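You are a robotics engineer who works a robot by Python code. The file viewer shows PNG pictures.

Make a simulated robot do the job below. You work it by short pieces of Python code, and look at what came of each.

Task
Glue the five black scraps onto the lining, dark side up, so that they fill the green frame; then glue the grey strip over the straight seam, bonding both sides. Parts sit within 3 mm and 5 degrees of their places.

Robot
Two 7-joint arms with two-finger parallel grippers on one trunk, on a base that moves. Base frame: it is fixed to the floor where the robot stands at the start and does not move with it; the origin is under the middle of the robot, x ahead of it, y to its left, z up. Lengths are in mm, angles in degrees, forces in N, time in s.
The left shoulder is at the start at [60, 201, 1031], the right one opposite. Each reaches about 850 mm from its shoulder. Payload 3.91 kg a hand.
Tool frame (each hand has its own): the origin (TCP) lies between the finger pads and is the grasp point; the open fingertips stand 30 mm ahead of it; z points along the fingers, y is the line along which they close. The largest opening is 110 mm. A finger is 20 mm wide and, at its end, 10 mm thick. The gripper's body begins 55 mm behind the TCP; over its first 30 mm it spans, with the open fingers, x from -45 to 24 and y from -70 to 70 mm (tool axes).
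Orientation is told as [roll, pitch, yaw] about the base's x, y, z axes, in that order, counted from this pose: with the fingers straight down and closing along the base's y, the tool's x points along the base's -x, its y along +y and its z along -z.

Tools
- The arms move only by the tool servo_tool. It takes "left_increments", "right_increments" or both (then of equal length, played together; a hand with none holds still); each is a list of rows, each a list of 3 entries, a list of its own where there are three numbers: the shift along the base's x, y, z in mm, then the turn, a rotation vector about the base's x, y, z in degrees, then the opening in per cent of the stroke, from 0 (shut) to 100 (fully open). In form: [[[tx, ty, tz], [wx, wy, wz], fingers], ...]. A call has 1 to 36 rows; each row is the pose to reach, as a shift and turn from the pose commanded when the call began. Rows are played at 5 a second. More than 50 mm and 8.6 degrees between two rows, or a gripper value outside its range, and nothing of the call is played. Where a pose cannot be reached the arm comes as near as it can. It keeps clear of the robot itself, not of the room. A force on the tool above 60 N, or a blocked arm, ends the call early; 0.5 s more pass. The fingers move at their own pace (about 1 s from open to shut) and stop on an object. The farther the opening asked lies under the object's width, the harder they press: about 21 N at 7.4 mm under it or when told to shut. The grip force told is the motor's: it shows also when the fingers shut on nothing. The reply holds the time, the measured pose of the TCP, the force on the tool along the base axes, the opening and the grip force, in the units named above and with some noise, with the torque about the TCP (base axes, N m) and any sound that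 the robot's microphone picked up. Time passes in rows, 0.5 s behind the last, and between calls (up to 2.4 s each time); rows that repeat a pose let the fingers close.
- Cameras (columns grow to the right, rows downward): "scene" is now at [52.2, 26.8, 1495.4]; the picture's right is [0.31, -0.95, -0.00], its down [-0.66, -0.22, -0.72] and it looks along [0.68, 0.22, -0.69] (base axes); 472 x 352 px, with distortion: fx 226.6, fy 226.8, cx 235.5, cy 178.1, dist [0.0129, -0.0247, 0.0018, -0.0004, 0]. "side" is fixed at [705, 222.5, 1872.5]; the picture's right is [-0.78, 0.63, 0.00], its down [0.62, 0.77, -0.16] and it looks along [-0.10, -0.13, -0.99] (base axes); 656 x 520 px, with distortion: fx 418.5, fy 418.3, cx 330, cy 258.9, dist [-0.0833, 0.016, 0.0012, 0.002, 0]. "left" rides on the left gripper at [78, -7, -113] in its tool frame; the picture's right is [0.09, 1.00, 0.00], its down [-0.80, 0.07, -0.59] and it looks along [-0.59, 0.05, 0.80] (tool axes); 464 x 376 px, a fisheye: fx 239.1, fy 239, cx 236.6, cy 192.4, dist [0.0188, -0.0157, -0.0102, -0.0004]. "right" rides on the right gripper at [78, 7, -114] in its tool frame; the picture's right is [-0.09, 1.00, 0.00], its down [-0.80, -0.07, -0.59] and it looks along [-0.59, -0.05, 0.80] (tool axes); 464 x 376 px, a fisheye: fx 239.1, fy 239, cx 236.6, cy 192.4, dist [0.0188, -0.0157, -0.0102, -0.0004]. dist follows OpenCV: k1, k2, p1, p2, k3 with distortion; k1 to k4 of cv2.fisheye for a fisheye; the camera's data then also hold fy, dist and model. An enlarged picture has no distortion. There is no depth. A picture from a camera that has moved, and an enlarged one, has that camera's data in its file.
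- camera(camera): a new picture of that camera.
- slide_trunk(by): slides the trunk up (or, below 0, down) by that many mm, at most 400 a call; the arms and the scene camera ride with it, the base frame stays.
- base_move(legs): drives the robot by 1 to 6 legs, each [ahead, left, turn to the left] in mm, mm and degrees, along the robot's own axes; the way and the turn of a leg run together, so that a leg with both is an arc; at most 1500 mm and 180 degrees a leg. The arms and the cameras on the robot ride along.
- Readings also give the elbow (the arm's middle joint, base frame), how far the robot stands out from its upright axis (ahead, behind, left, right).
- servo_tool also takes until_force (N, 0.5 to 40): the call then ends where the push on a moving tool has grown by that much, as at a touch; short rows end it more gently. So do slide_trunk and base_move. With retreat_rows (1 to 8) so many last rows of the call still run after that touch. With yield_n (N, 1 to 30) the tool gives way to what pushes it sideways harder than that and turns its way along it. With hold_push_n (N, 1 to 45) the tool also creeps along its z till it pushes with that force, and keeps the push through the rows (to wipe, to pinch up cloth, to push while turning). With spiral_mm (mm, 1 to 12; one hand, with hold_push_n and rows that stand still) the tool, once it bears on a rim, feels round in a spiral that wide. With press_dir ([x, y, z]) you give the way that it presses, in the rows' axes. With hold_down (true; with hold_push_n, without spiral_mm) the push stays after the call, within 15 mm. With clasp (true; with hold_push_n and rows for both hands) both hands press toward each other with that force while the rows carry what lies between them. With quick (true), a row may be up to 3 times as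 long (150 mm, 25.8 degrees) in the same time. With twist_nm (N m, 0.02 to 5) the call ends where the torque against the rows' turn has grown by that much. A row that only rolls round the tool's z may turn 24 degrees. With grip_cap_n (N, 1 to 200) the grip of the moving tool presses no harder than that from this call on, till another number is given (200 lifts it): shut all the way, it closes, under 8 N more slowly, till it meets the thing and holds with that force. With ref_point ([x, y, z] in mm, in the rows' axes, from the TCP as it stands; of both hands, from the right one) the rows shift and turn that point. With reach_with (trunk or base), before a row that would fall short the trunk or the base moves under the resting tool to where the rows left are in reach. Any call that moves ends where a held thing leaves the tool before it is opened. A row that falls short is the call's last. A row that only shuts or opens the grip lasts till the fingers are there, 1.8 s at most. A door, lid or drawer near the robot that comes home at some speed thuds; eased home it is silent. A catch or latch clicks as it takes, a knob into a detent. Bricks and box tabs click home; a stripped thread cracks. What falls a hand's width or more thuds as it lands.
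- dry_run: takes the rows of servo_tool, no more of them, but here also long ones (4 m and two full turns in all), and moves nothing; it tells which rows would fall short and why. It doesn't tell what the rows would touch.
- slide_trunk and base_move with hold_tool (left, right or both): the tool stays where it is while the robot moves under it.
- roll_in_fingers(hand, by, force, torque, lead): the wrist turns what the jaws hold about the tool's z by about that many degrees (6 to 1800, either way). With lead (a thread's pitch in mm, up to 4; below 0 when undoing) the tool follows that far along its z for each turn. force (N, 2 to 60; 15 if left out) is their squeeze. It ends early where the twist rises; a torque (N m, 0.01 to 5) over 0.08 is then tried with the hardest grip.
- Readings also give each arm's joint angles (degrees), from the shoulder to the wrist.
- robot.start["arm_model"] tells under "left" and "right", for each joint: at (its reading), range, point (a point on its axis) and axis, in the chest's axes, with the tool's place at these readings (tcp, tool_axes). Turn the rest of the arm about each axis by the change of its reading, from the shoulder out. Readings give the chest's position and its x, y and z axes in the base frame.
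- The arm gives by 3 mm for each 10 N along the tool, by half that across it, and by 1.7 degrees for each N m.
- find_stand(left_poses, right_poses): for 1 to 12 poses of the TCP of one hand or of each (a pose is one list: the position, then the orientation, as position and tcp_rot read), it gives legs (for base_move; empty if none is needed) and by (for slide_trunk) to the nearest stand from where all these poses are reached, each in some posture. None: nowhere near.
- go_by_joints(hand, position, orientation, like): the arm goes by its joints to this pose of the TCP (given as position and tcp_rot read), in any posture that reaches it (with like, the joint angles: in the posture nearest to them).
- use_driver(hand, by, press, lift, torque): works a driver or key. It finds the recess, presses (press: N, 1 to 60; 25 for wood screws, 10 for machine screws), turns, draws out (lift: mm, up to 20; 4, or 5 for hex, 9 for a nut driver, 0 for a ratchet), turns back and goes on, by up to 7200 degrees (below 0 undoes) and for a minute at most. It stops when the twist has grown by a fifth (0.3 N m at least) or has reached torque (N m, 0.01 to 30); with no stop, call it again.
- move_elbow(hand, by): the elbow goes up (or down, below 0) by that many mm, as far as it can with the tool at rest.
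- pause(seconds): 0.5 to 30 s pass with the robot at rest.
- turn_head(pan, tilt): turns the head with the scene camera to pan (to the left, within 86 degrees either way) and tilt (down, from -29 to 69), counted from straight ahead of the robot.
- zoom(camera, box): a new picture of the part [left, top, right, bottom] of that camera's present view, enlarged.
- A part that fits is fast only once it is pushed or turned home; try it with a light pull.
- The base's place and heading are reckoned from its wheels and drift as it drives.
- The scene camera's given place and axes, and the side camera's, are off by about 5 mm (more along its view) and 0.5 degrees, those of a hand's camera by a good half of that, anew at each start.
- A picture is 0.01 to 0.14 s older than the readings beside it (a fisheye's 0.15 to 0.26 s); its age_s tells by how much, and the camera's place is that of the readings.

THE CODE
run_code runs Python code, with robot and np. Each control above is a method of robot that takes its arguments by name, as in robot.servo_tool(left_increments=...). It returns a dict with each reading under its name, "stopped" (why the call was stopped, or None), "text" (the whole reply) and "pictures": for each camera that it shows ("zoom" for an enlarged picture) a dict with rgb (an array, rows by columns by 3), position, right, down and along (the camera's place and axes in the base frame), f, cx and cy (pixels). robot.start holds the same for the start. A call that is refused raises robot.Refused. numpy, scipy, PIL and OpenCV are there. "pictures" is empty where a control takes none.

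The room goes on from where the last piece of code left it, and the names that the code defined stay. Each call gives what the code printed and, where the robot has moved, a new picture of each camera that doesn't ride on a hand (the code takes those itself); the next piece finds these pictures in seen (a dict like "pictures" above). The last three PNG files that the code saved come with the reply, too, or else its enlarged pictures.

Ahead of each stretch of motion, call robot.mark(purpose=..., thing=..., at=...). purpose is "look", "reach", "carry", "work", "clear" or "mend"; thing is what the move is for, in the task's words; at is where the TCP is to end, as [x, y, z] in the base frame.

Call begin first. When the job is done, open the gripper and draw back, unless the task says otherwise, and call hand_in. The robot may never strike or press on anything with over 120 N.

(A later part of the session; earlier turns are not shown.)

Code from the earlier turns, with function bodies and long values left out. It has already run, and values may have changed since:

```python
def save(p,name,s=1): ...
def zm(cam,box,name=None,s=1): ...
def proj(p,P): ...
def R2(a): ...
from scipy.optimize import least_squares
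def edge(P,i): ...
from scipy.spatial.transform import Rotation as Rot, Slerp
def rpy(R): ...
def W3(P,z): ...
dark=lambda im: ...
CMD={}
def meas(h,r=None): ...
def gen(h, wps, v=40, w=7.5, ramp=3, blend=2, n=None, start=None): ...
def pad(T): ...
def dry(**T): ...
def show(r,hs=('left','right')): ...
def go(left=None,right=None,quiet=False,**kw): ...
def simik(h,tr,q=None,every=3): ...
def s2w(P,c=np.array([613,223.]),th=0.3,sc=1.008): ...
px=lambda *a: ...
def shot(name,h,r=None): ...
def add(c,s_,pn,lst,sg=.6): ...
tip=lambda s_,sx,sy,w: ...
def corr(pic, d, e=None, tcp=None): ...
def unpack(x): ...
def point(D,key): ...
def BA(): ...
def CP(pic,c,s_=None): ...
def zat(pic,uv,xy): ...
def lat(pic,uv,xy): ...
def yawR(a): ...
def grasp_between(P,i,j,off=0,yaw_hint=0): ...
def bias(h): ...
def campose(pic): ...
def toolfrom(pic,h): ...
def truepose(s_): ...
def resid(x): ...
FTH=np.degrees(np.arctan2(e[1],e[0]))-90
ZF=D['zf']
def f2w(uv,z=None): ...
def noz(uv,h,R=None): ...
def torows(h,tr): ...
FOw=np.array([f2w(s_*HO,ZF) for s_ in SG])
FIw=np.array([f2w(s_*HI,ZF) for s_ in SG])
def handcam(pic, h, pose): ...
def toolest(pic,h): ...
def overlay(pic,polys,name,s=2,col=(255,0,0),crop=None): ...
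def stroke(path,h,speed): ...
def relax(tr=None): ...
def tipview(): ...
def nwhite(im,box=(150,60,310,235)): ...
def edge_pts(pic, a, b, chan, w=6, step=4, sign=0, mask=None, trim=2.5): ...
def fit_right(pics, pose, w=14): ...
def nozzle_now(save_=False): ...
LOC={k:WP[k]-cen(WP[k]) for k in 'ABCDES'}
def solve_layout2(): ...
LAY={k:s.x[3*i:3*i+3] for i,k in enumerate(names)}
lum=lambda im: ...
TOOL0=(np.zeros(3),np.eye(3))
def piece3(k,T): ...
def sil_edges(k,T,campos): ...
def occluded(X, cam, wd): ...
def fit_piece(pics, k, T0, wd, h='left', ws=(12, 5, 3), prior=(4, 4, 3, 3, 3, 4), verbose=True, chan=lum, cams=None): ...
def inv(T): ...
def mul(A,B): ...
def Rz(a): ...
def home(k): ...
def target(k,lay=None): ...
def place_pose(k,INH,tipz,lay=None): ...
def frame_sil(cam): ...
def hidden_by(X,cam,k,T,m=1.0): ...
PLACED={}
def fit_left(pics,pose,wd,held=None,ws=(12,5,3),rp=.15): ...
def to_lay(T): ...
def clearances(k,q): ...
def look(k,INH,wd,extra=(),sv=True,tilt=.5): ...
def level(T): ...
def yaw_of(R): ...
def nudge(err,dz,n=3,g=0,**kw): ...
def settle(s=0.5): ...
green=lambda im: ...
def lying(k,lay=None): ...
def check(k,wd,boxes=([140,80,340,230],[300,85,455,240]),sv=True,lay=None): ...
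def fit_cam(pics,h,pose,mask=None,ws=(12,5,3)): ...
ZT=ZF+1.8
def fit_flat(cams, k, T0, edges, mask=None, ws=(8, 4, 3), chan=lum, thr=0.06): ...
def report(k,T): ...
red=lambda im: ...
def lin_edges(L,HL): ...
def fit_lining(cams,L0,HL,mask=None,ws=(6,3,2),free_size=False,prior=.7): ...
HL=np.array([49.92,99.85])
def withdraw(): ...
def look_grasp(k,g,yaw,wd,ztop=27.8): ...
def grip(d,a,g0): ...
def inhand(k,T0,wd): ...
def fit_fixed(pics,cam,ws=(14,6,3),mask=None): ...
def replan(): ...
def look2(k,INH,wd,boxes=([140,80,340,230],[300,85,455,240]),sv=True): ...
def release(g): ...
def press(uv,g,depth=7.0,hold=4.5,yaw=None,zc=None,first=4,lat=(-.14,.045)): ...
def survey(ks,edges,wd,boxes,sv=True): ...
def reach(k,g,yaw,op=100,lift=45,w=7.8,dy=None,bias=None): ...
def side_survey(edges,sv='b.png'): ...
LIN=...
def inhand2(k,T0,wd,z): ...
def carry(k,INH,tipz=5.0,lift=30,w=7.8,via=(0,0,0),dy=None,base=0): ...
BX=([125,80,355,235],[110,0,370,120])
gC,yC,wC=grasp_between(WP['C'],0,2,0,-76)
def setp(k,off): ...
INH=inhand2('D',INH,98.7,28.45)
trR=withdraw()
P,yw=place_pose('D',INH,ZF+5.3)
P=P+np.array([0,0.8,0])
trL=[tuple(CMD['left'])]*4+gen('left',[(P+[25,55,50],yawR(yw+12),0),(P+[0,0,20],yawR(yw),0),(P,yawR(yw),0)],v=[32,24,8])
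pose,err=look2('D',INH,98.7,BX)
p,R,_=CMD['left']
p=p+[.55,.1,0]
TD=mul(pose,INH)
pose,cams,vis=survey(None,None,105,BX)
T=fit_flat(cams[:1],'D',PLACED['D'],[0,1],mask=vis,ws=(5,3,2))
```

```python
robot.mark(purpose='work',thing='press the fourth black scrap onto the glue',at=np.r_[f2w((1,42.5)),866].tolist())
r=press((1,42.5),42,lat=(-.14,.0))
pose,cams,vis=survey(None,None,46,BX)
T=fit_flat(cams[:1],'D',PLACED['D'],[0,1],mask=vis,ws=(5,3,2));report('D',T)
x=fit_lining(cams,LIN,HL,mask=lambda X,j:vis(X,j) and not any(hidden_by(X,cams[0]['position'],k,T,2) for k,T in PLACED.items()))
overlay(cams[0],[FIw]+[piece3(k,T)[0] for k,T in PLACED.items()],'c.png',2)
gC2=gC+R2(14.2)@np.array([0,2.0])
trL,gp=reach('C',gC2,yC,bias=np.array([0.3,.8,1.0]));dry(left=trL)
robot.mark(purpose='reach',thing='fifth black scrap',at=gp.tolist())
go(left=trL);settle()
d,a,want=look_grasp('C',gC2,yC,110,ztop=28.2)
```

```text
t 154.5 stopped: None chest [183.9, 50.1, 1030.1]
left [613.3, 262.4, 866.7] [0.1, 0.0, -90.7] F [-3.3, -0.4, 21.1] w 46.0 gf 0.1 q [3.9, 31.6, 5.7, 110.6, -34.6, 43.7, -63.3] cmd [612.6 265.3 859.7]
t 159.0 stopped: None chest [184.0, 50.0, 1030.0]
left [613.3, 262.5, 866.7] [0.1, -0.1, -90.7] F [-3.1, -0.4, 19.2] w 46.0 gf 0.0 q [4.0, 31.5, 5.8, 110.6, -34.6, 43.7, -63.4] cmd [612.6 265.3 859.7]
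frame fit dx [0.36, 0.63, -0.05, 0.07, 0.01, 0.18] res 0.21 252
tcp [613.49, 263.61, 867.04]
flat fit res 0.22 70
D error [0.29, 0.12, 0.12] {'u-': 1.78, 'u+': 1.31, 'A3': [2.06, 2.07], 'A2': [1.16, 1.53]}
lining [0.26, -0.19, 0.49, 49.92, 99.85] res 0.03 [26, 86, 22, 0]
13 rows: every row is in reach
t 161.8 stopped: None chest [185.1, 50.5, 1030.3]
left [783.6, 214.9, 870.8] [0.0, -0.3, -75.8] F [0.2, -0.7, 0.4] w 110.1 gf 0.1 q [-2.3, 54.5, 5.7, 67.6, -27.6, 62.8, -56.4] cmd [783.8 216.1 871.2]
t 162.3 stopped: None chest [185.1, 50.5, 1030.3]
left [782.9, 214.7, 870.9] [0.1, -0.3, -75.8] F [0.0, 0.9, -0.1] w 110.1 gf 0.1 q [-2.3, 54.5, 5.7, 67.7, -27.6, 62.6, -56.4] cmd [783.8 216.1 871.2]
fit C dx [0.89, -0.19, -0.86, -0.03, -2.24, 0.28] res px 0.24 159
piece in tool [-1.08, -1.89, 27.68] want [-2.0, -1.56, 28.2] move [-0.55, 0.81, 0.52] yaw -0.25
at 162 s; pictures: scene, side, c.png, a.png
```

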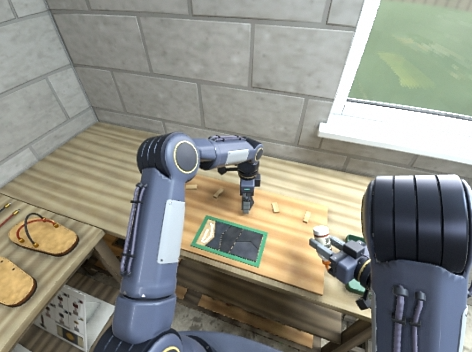

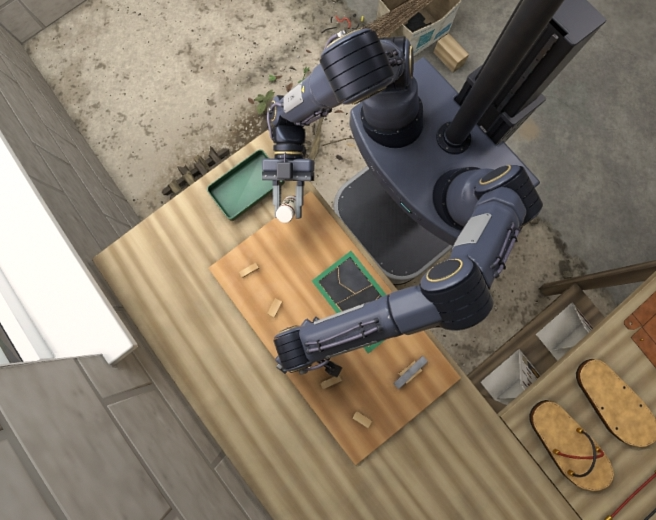

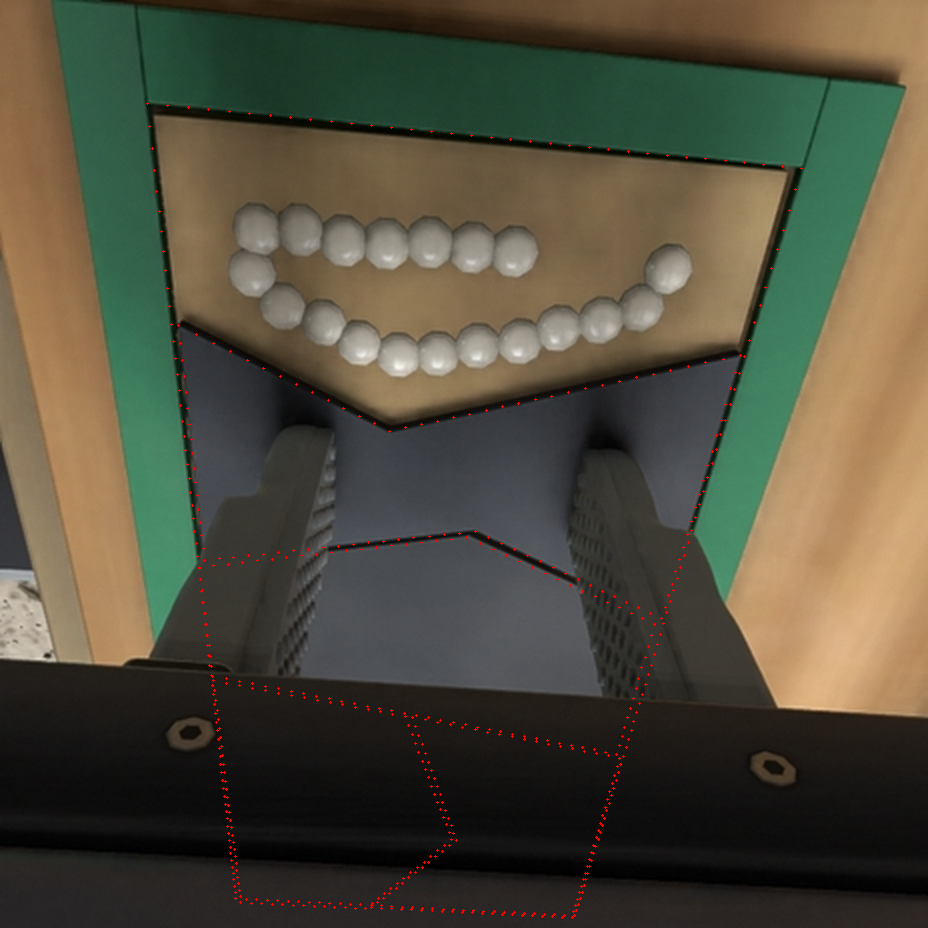

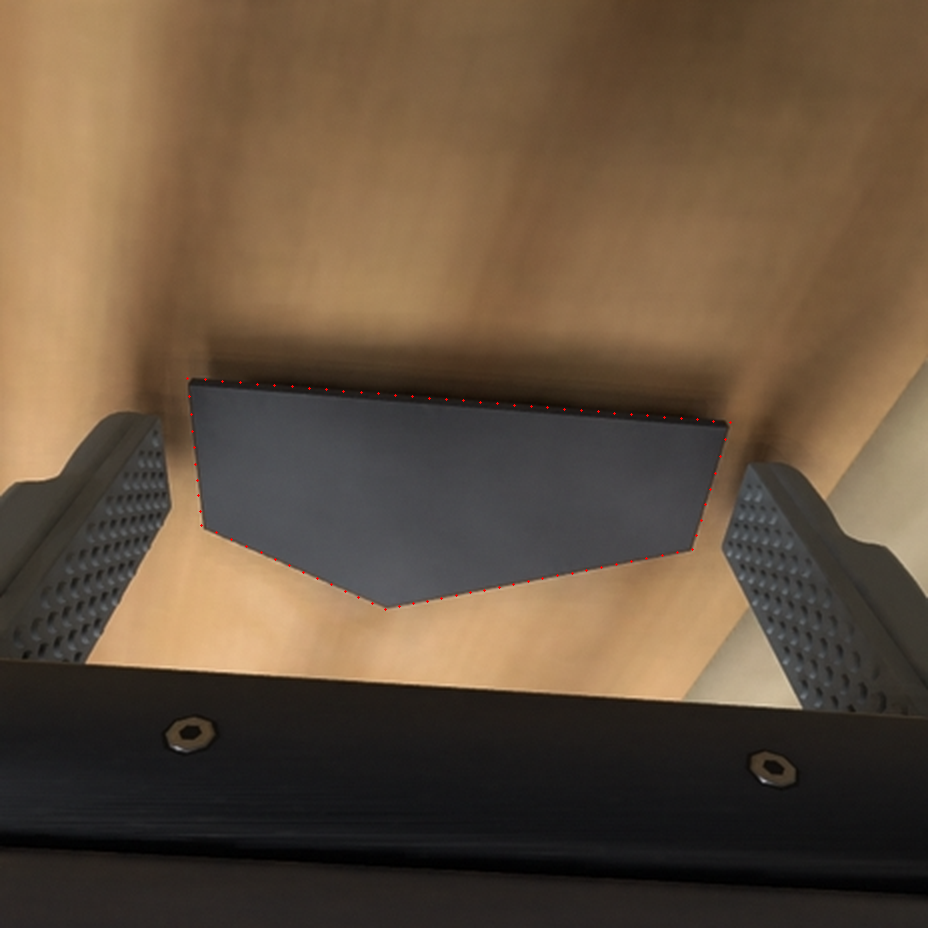

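```python
def shift_all(L0,L1,ks):
    for k in ks:
        q=to_lay(PLACED[k]);uv=((q[:2]-L0[:2])@R2(L0[2]))@R2(L1[2]).T+L1[:2]
        PLACED[k]=(np.r_[f2w(uv),ZT],Rz(q[2]+L1[2]-L0[2]+FTH))
shift_all(LIN,x[:3],'EBA');LIN=x[:3];PLACED['D']=T
zs=zm('scene',[186,205,272,272]);cams=fit_fixed([zs],'scene')
T2=fit_flat(cams,'D',PLACED['D'],[0,1],ws=(3,2));report('D',T2);report('D',PLACED['D'])
overlay(cams[0],[FIw]+[piece3(k,T)[0] for k,T in PLACED.items()],'b.png',2.5)
replan();print(clearances('C',LAY['C']))
def fit_top(q,k,T0,wd,free_z=True,ws=(6,3,2)):
    # top-face outline only: level piece, x,y,z,yaw free
    x=np.zeros(4);mk=lambda x:(T0[0]+x[:3],Rot.from_euler('z',x[3],degrees=True).as_matrix()@T0[1])
    for ww in ws:
        T=mk(x);top,bot=piece3(k,T);E=[]
        for i,vis in sil_edges(k,T,q['position']):
            a,b=top[i],top[(i+1)%len(top)];n3=T[1]@np.r_[edge(LOC[k],i)[2],0];mid=(a+b)/2;ou=proj(q,mid+n3)[0]-proj(q,mid)[0];dd=proj(q,b)[0]-proj(q,a)[0];sg=np.sign(ou@np.array([-dd[1],dd[0]]))
            e=edge_pts(q,a,b,lum,w=ww,sign=-sg if vis else sg,mask=lambda X:not occluded(X,q['position'],wd))
            E+=[(T[1].T@(m[0]-T[0]),m[1],m[2]) for m in e if m[3]>.03]
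        X,uv,n=(np.array(v) for v in zip(*E))
        def f(x):
            T=mk(x);return np.r_[((proj(q,X@T[1].T+T[0])-uv)*n).sum(1)/.5,x/[3,3,3 if free_z else .003,3]]
        s=least_squares(f,x,loss='cauchy',f_scale=1);x=s.x
    T=mk(x);print('top fit',np.round(T[0],2).tolist(),'yaw',round(x[3],2),'res',round(np.percentile(np.abs(s.fun),80)*.5,2),len(s.fun));return T
q=handcam(zm('left',[125,80,355,235]),'left',TOOL0)
TC=fit_top(q,'C',(np.array([-1.6,-1.9,27.7]),want[1]),110);overlay(q,[piece3('C',TC)[0]],'a.png',2)
```

```text
scene fit [-0.71, 0.31, 0.21, -0.31, -0.23, -0.15] 0.02 202
flat fit res 0.21 38
D error [-0.09, 0.19, 0.04] {'u-': 1.43, 'u+': 1.73, 'A3': [1.15, 1.28], 'A2': [0.89, 1.41]}
D error [0.29, 0.12, 0.12] {'u-': 1.78, 'u+': 1.31, 'A3': [1.31, 1.37], 'A2': [0.74, 1.17]}
plan {'C': [0.05, 0.08, -0.01]} min gap 1.01
{'u-': 1.78, 'u+': 1.64, 'v+': 1.01, 'D1': [1.4, 1.43], 'D0': [1.21, 1.82]}
top fit [-2.19, -1.97, 28.41] yaw 0.06 res 0.26 156
at 162 s; pictures: b.png, a.png
```

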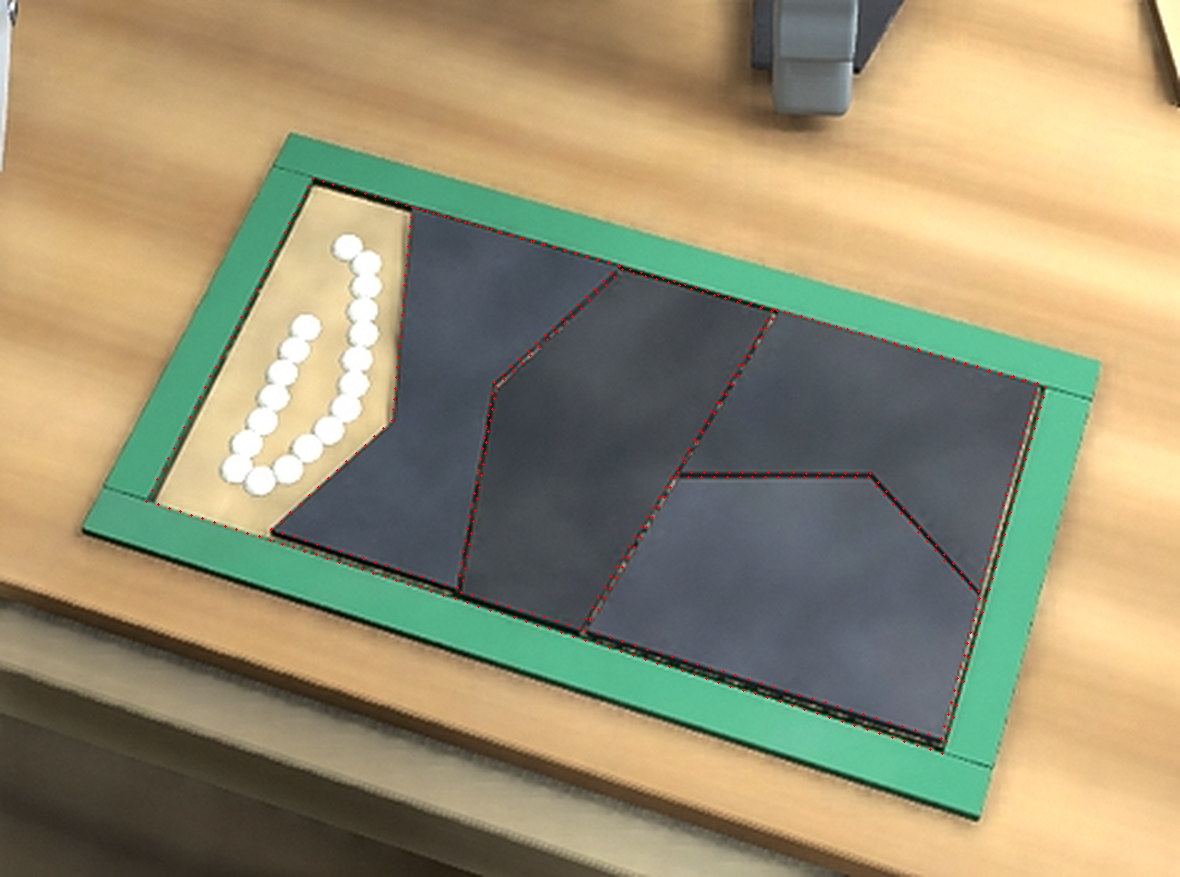

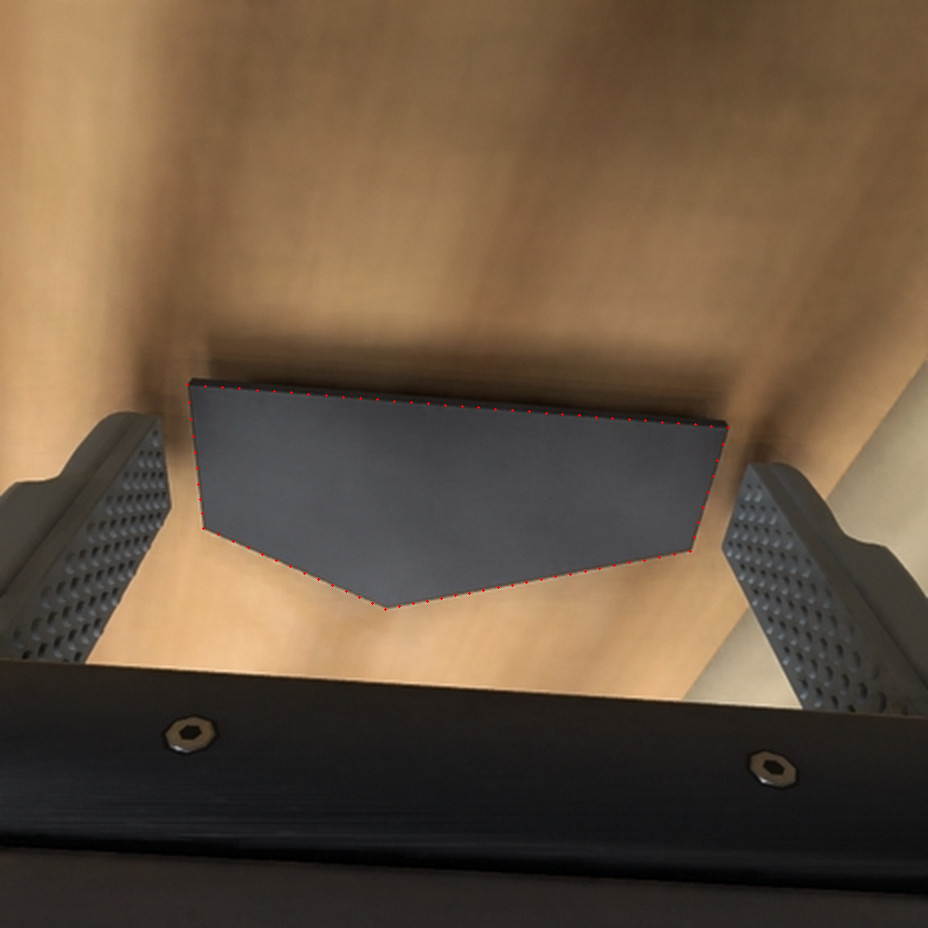

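```python
p,R,_=CMD['left']
r=go(left=[(p,R,0)]*3,grip_cap_n=7)
q=handcam(zm('left',[125,80,355,235]),'left',TOOL0);INH=fit_top(q,'C',TC,98.5,free_z=False);overlay(q,[piece3('C',INH)[0]],'c.png',2)
assert 95<r['left_grip_width']<101
LB=np.array([0,1.2,0])
trL,P=carry('C',INH,tipz=5.0);dry(left=trL)
robot.mark(purpose='carry',thing='fifth black scrap to its place in the frame',at=P.tolist())
go(left=trL);settle()
pose,err=look2('C',INH,98.5,BX)
```

```text
t 164.1 stopped: None chest [185.1, 50.5, 1030.3]
left [783.8, 215.1, 870.5] [-0.1, -0.3, -75.8] F [0.7, 0.1, 0.5] w 98.9 gf 5.9 q [-2.3, 54.6, 5.7, 67.3, -27.5, 63.1, -56.5] cmd [783.8 216.1 871.2]
top fit [-2.06, -1.88, 28.41] yaw 0.09 res 0.01 128
14 rows: every row is in reach
t 167.3 stopped: None chest [184.6, 50.8, 1030.3]
left [613.1, 303.2, 870.6] [0.0, -0.3, -90.6] F [0.5, -0.7, -0.3] w 98.9 gf 6.0 q [9.8, 29.1, 5.6, 109.8, -33.1, 44.4, -70.9] cmd [613.  305.8 869.8]
t 167.8 stopped: None chest [184.6, 50.8, 1030.3]
left [613.1, 303.3, 870.7] [0.0, -0.3, -90.6] F [0.4, -0.7, 0.4] w 98.9 gf 5.4 q [9.8, 29.1, 5.6, 109.9, -33.1, 44.3, -70.9] cmd [613.  305.8 869.8]
frame fit dx [0.28, 0.79, -0.04, -0.02, -0.03, -0.39] res 0.28 110
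tcp [613.52, 304.91, 870.54] rpy [0.08, -0.31, -91.03] tips over frame 5.77 error [0.53, 0.21, -0.24] {'u-': 2.31, 'u+': 1.03, 'v+': 0.68, 'D1': [1.24, 1.54], 'D0': [1.61, 2.38]}
at 168 s; pictures: scene, side, c.png, a.png
```

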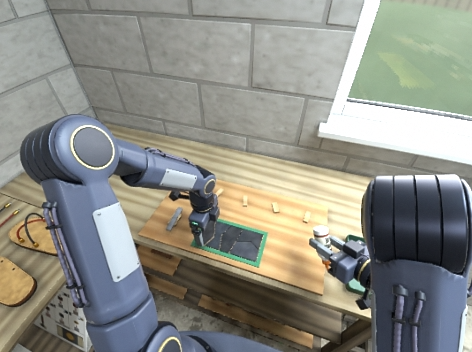

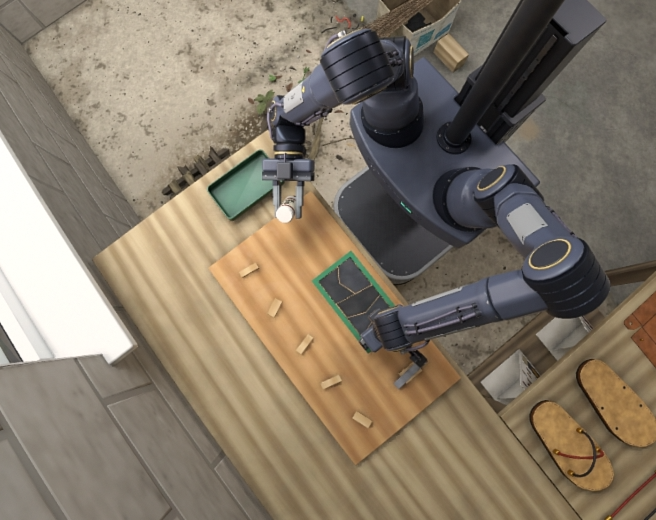

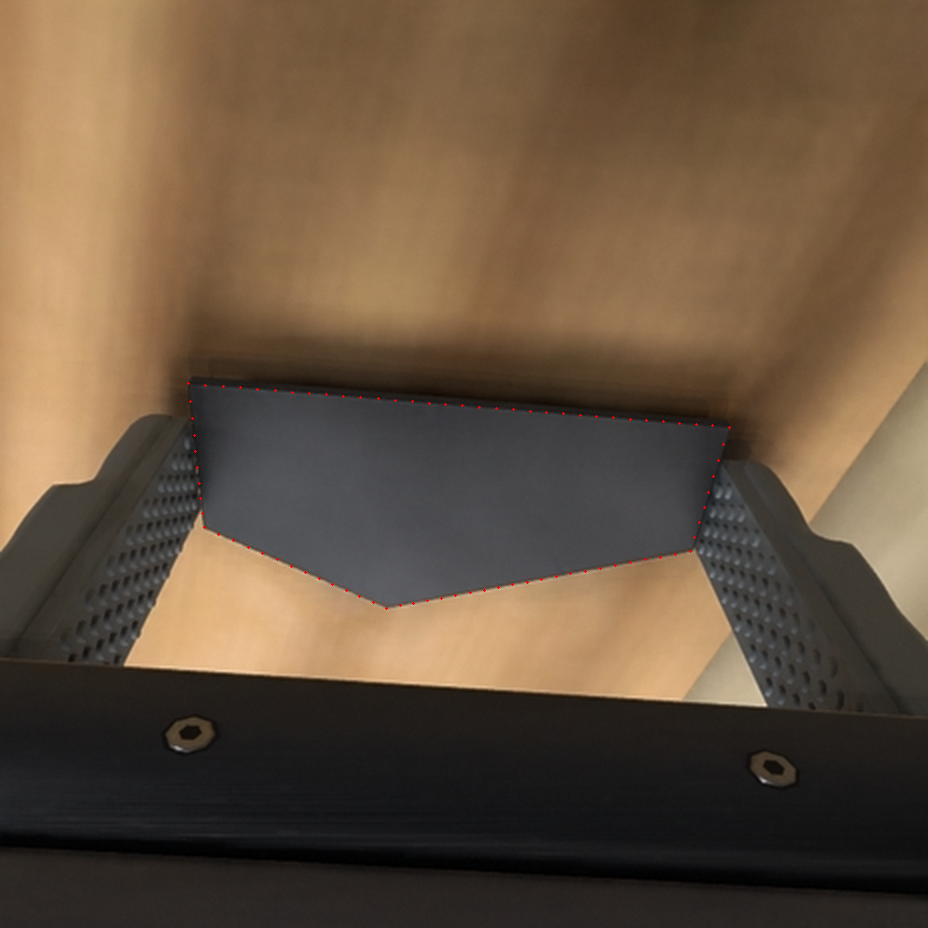

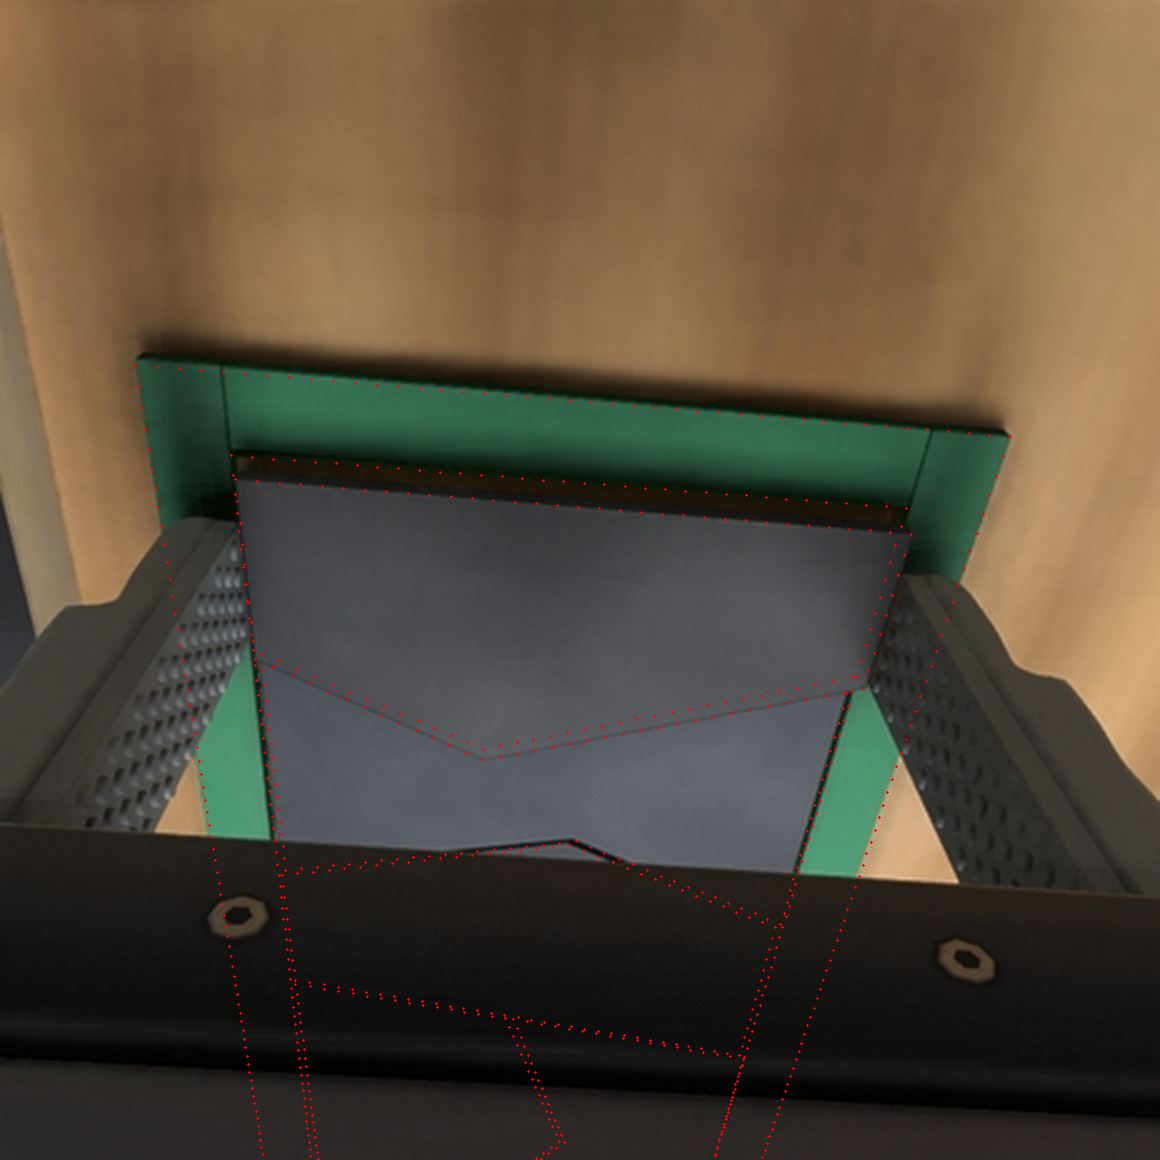

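```python
green=lambda im:np.maximum(im[...,1]-.85*im[...,0]-3,0)/250
frame_sil0=frame_sil
def frame_sil(cam):
    E=frame_sil0(cam)
    if cam[2]<1100 and cam[1]>FOw[1][1]:
        n=np.r_[R2(FTH)@np.array([0,1.]),0];E.append((FOw[1],FOw[2],n))
    return E
BXC=([125,80,355,235],[130,130,240,225],[250,140,360,230])
pose,err=look2('C',INH,98.5,BXC)
```

```text
frame fit dx [1.31, 0.33, 0.03, -0.01, 0.9, 0.0] res 0.7 236
tcp [614.55, 304.45, 870.61] rpy [-0.84, -0.31, -90.63] tips over frame 5.84 error [1.13, -0.26, 0.15] {'u-': 2.86, 'u+': 0.56, 'v+': 1.14, 'D1': [0.92, 0.79], 'D0': [1.43, 1.93]}
at 168 s; pictures: a.png
```

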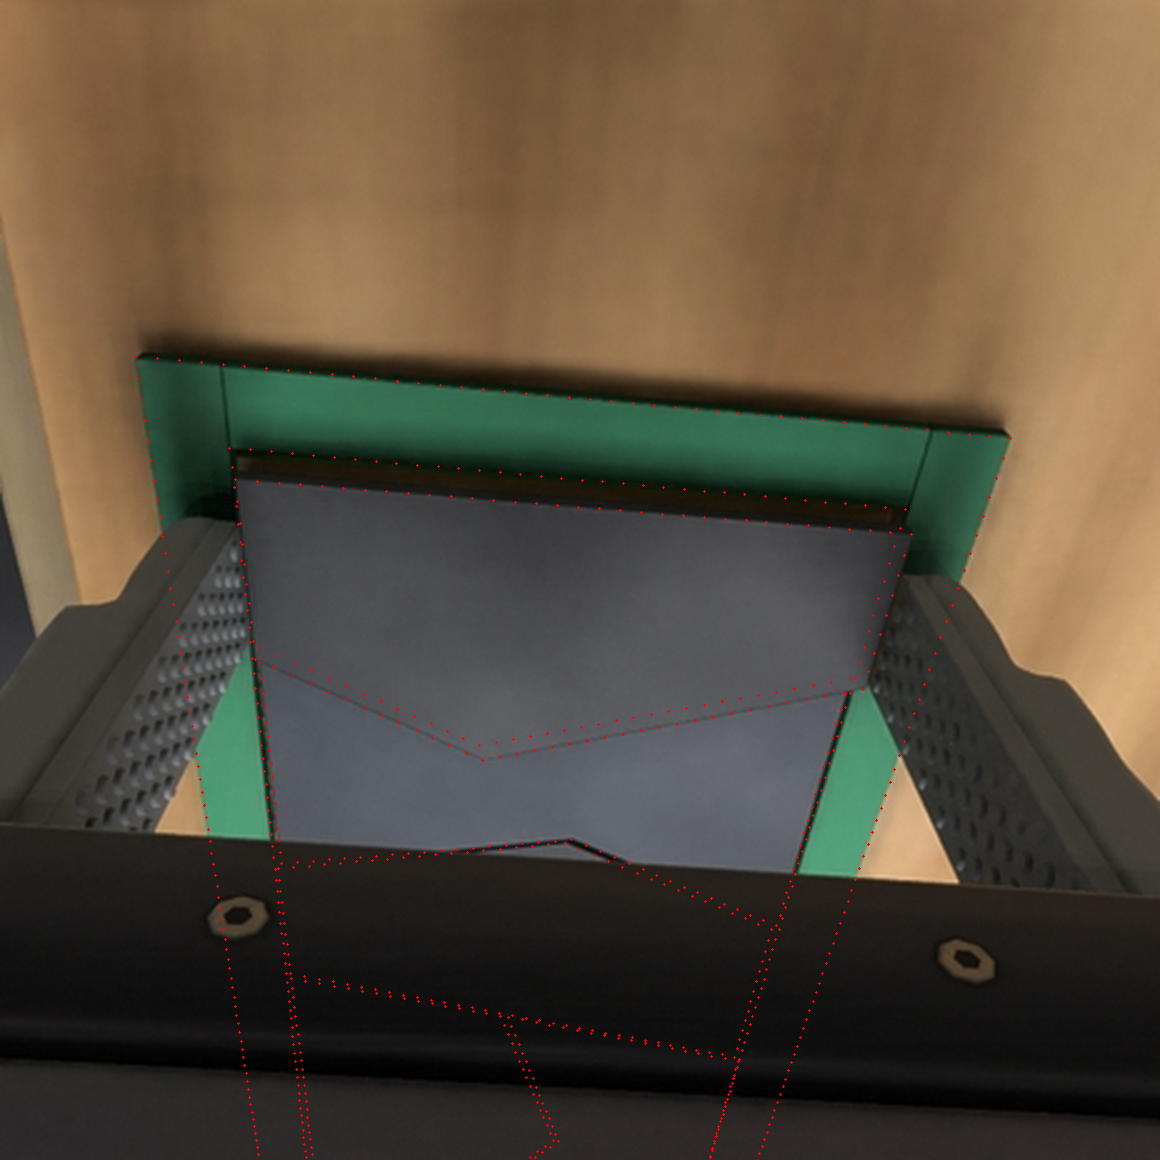

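```python
def frame_sil(cam):
    E=frame_sil0(cam)
    if cam[2]<1100 and cam[1]>FOw[1][1]:
        E=[e for e in E if not np.allclose(e[0],FIw[1])]
        n=np.r_[R2(FTH)@np.array([0,1.]),0];E.append((FOw[1],FOw[2],n))
    return E
green=lambda im:(im[...,1]-im[...,0])/300
pose,err=look2('C',INH,98.5,BXC)
z=zm('left',[130,130,240,225]);overlay(handcam(z,'left',pose),[FOw,FIw],'b.png',2)
z=zm('left',[250,140,360,230]);overlay(handcam(z,'left',pose),[FOw,FIw],'c.png',2)
```

```text
frame fit dx [0.32, 0.14, -0.15, -0.05, -0.03, -0.0] res 0.25 116
tcp [613.56, 304.26, 870.43] rpy [0.08, -0.34, -90.65] tips over frame 5.66 error [0.6, -0.47, 0.14] {'u-': 2.33, 'u+': 1.09, 'v+': 1.36, 'D1': [0.87, 0.75], 'D0': [1.02, 1.53]}
at 168 s; pictures: a.png, b.png, c.png
```

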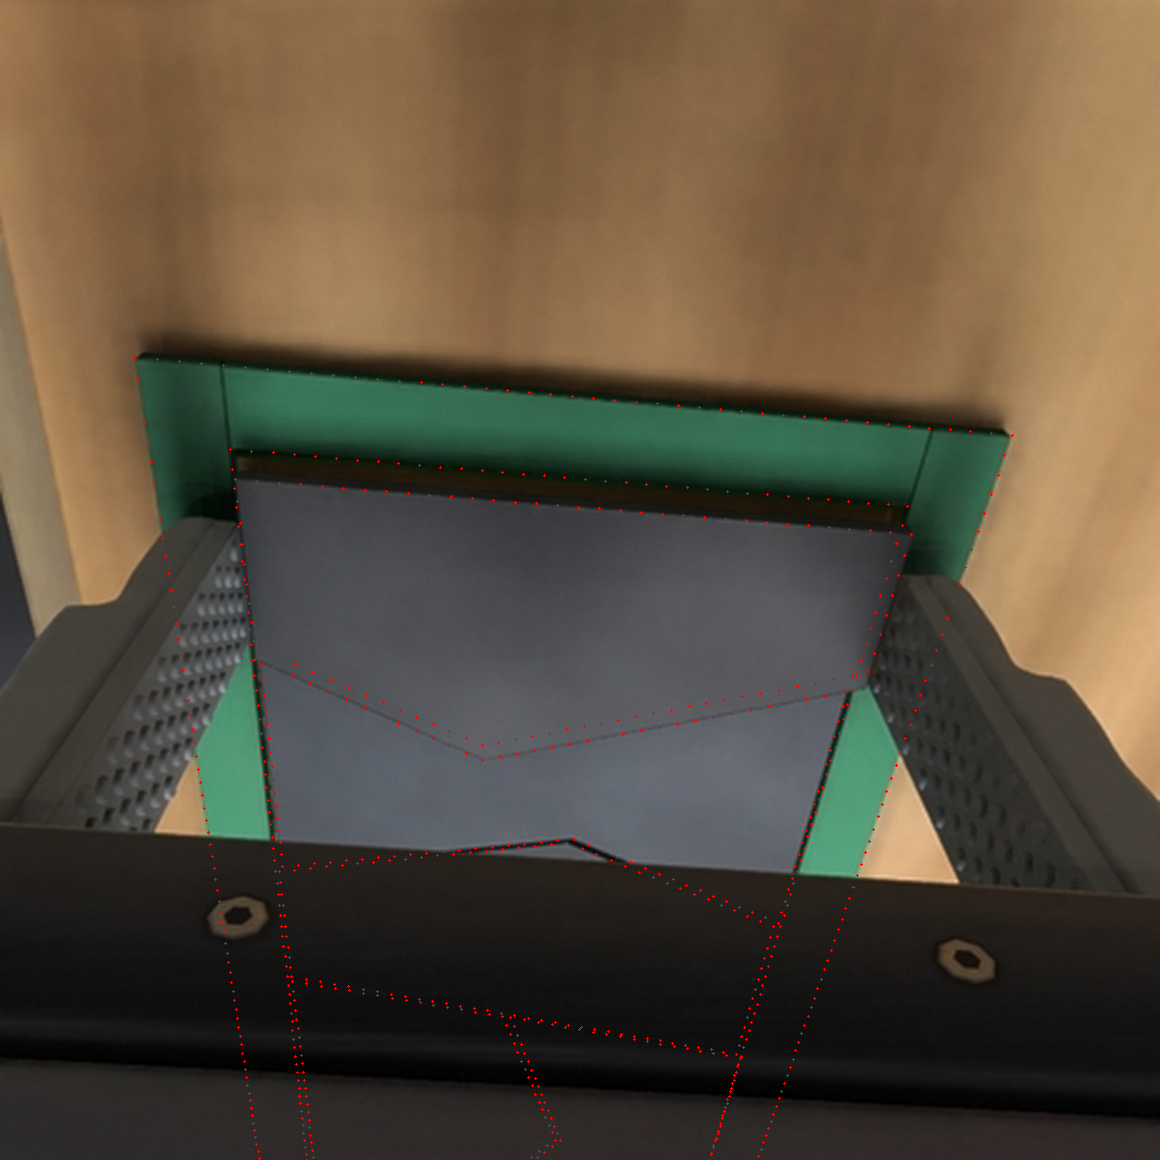

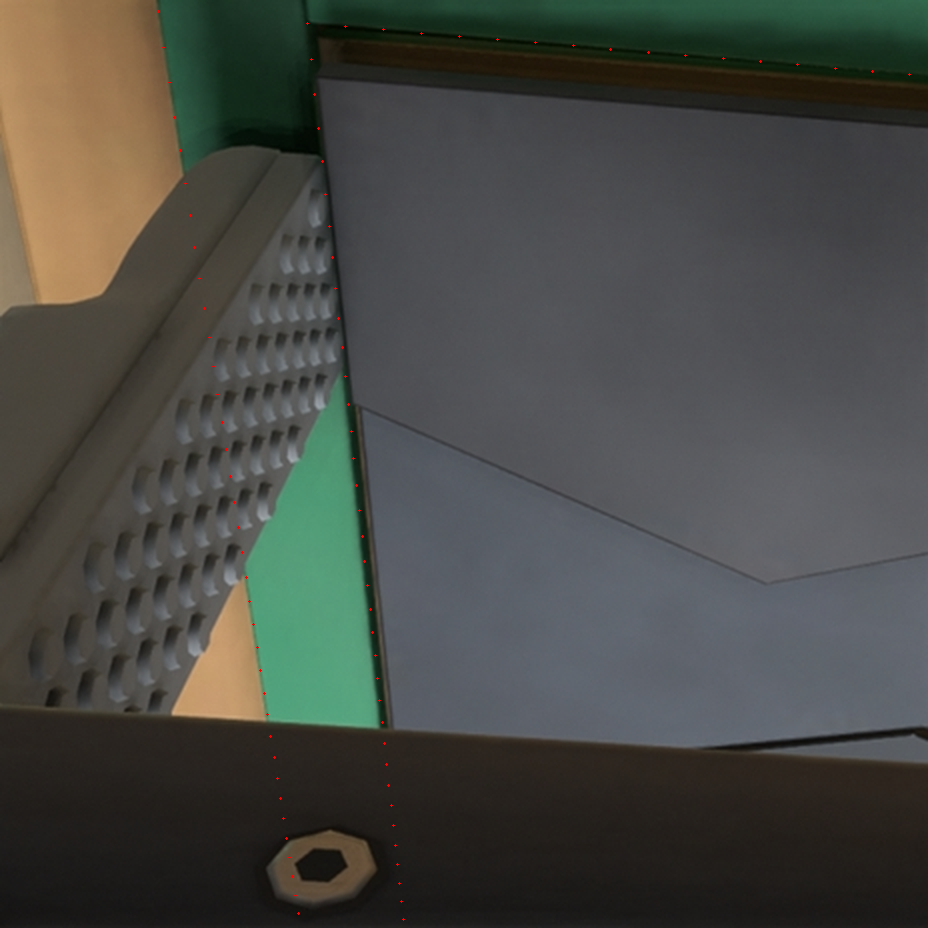

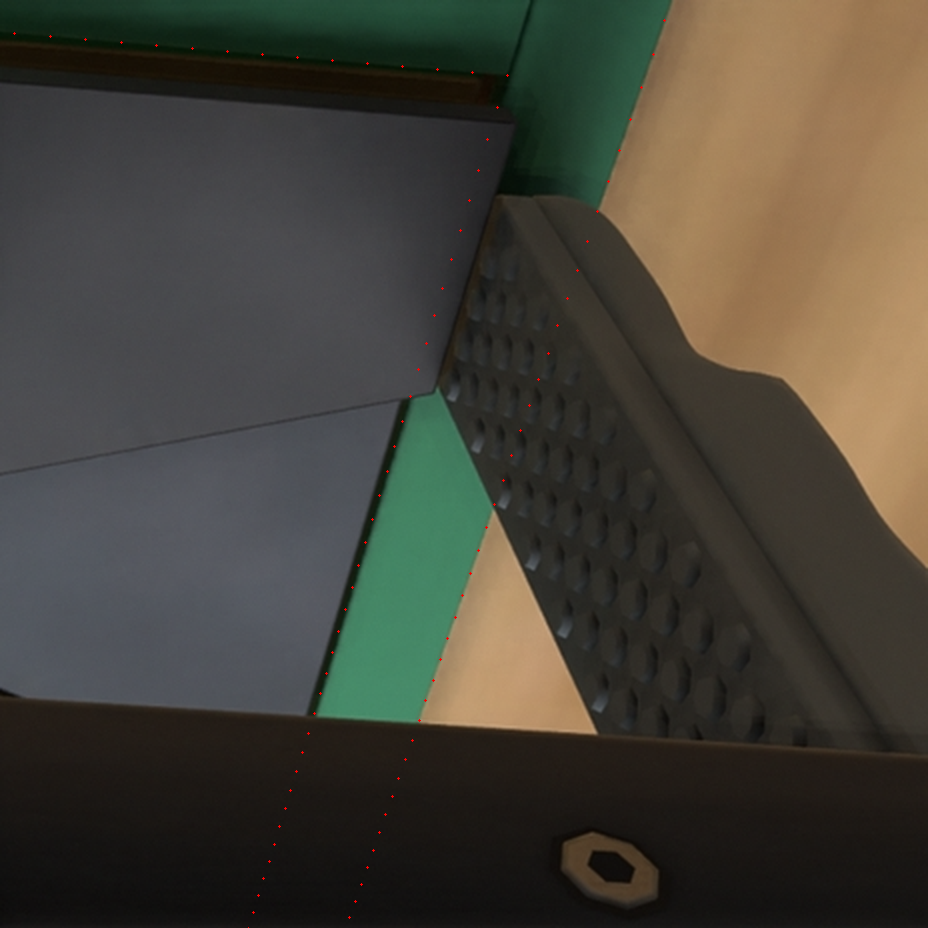

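```python
r=nudge(np.array([.25,-.7,0.1]),-4.1);settle()
pose,err=look2('C',INH,98.5,BXC)
```

```text
t 168.7 stopped: None chest [184.6, 50.8, 1030.3]
left [610.9, 306.8, 866.2] [0.0, -0.3, -90.6] F [0.1, -0.2, 1.3] w 98.9 gf 5.7 q [10.0, 29.4, 5.4, 110.2, -33.5, 43.5, -70.8] cmd [612.8 306.5 865.7]
t 169.2 stopped: None chest [184.6, 50.7, 1030.3]
left [610.9, 306.8, 866.1] [0.0, -0.3, -90.6] F [0.5, -0.7, 1.1] w 98.9 gf 5.2 q [10.0, 29.4, 5.4, 110.2, -33.4, 43.6, -70.8] cmd [612.8 306.5 865.7]
frame fit dx [0.74, -0.83, 0.39, -0.03, -0.02, 0.01] res 0.24 109
tcp [612.35, 305.54, 866.24] rpy [0.08, -0.36, -90.66] tips over frame 1.47 error [-0.63, 0.78, 0.12] {'u-': 1.11, 'u+': 2.31, 'v+': 0.12, 'D1': [2.43, 2.33], 'D0': [1.68, 2.2]}
at 169 s; pictures: scene, side, a.png
```

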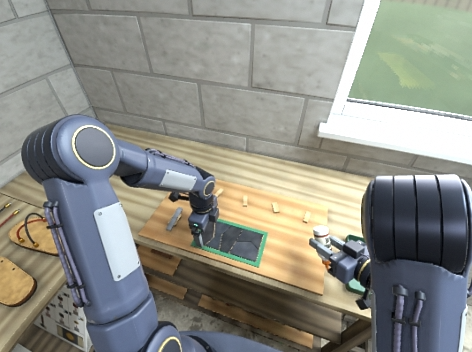

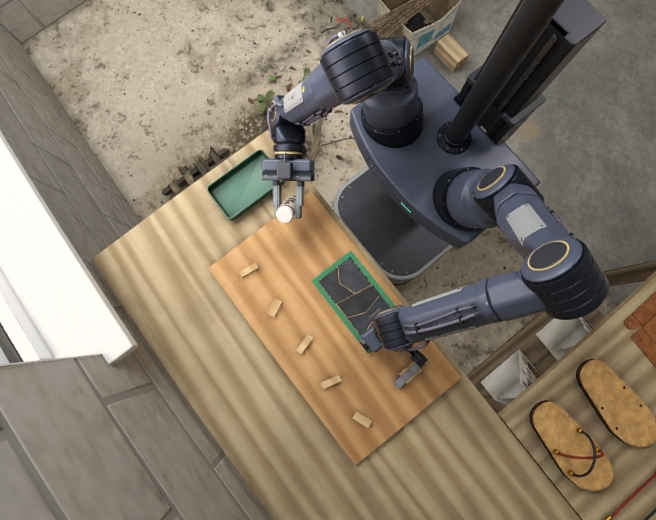

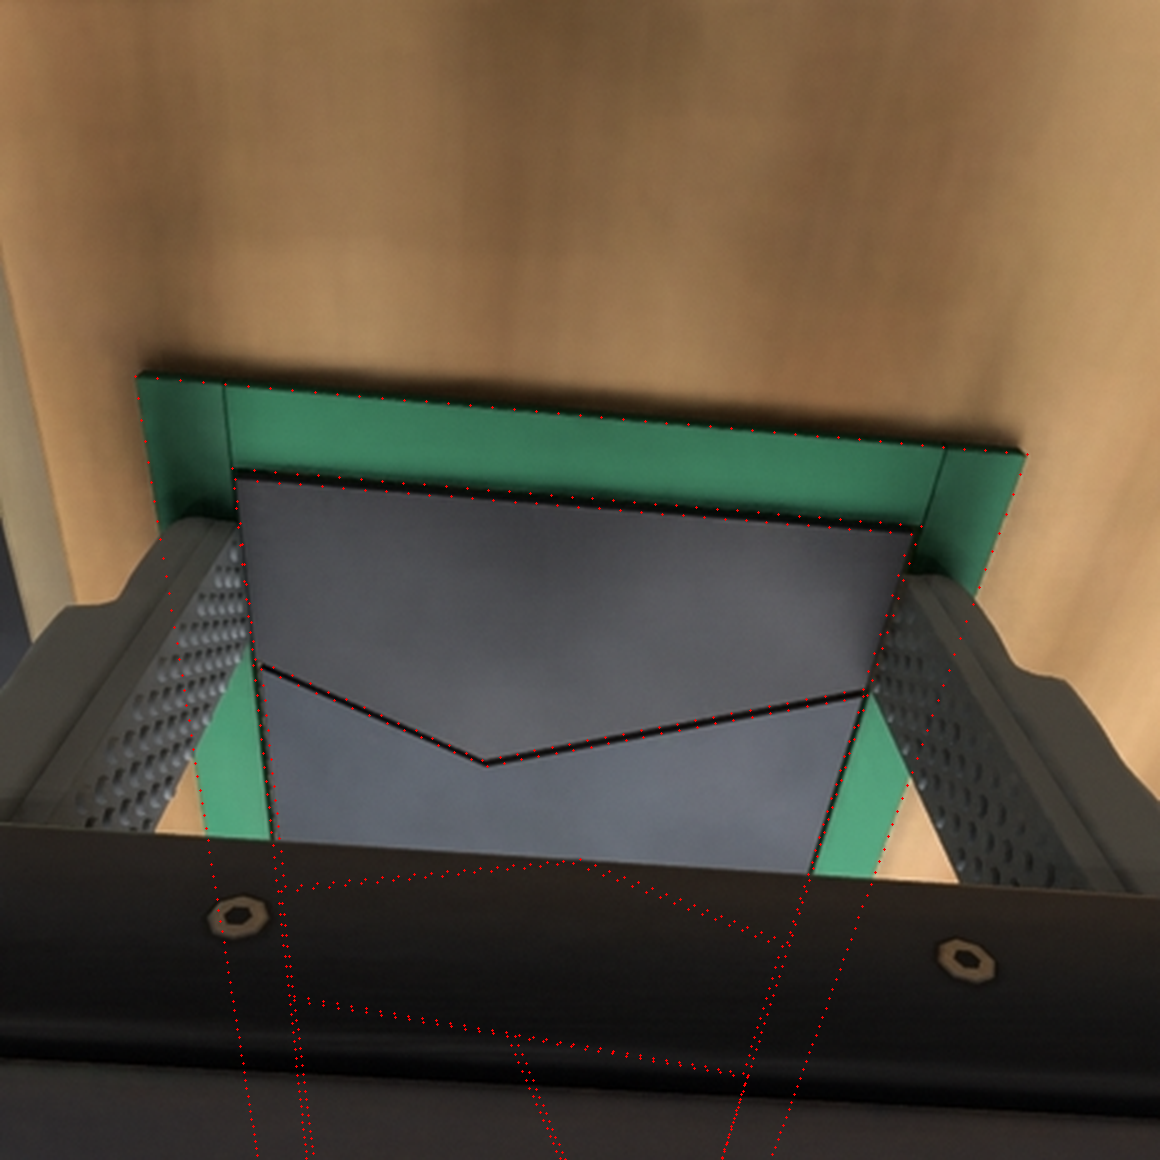

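```python
r=nudge(np.array([-.2,.95,0]),0.0,n=2);settle()
pose,err=look2('C',INH,98.5,BXC)
save(zm('left',[130,130,240,225]),'b.png',2)
```

```text
t 169.7 stopped: None chest [186.4, 50.9, 1030.6]
left [610.9, 306.7, 866.1] [0.0, -0.3, -90.6] F [-0.1, 1.0, 2.1] w 98.9 gf 6.0 q [9.9, 29.5, 5.4, 110.2, -33.5, 43.6, -70.7] cmd [613.  305.5 865.7]
t 170.2 stopped: None chest [186.4, 50.9, 1030.6]
left [610.9, 306.6, 866.1] [0.0, -0.2, -90.6] F [-1.7, 1.2, 2.0] w 98.9 gf 6.0 q [9.9, 29.5, 5.3, 110.1, -33.5, 43.6, -70.7] cmd [613.  305.5 865.7]
frame fit dx [0.74, -0.81, 0.34, -0.03, -0.02, 0.02] res 0.25 110
tcp [612.39, 305.37, 866.2] rpy [0.07, -0.29, -90.65] tips over frame 1.43 error [-0.6, 0.64, 0.13] {'u-': 1.14, 'u+': 2.28, 'v+': 0.25, 'D1': [2.3, 2.18], 'D0': [1.56, 2.07]}
at 170 s; pictures: scene, side, a.png, b.png
```

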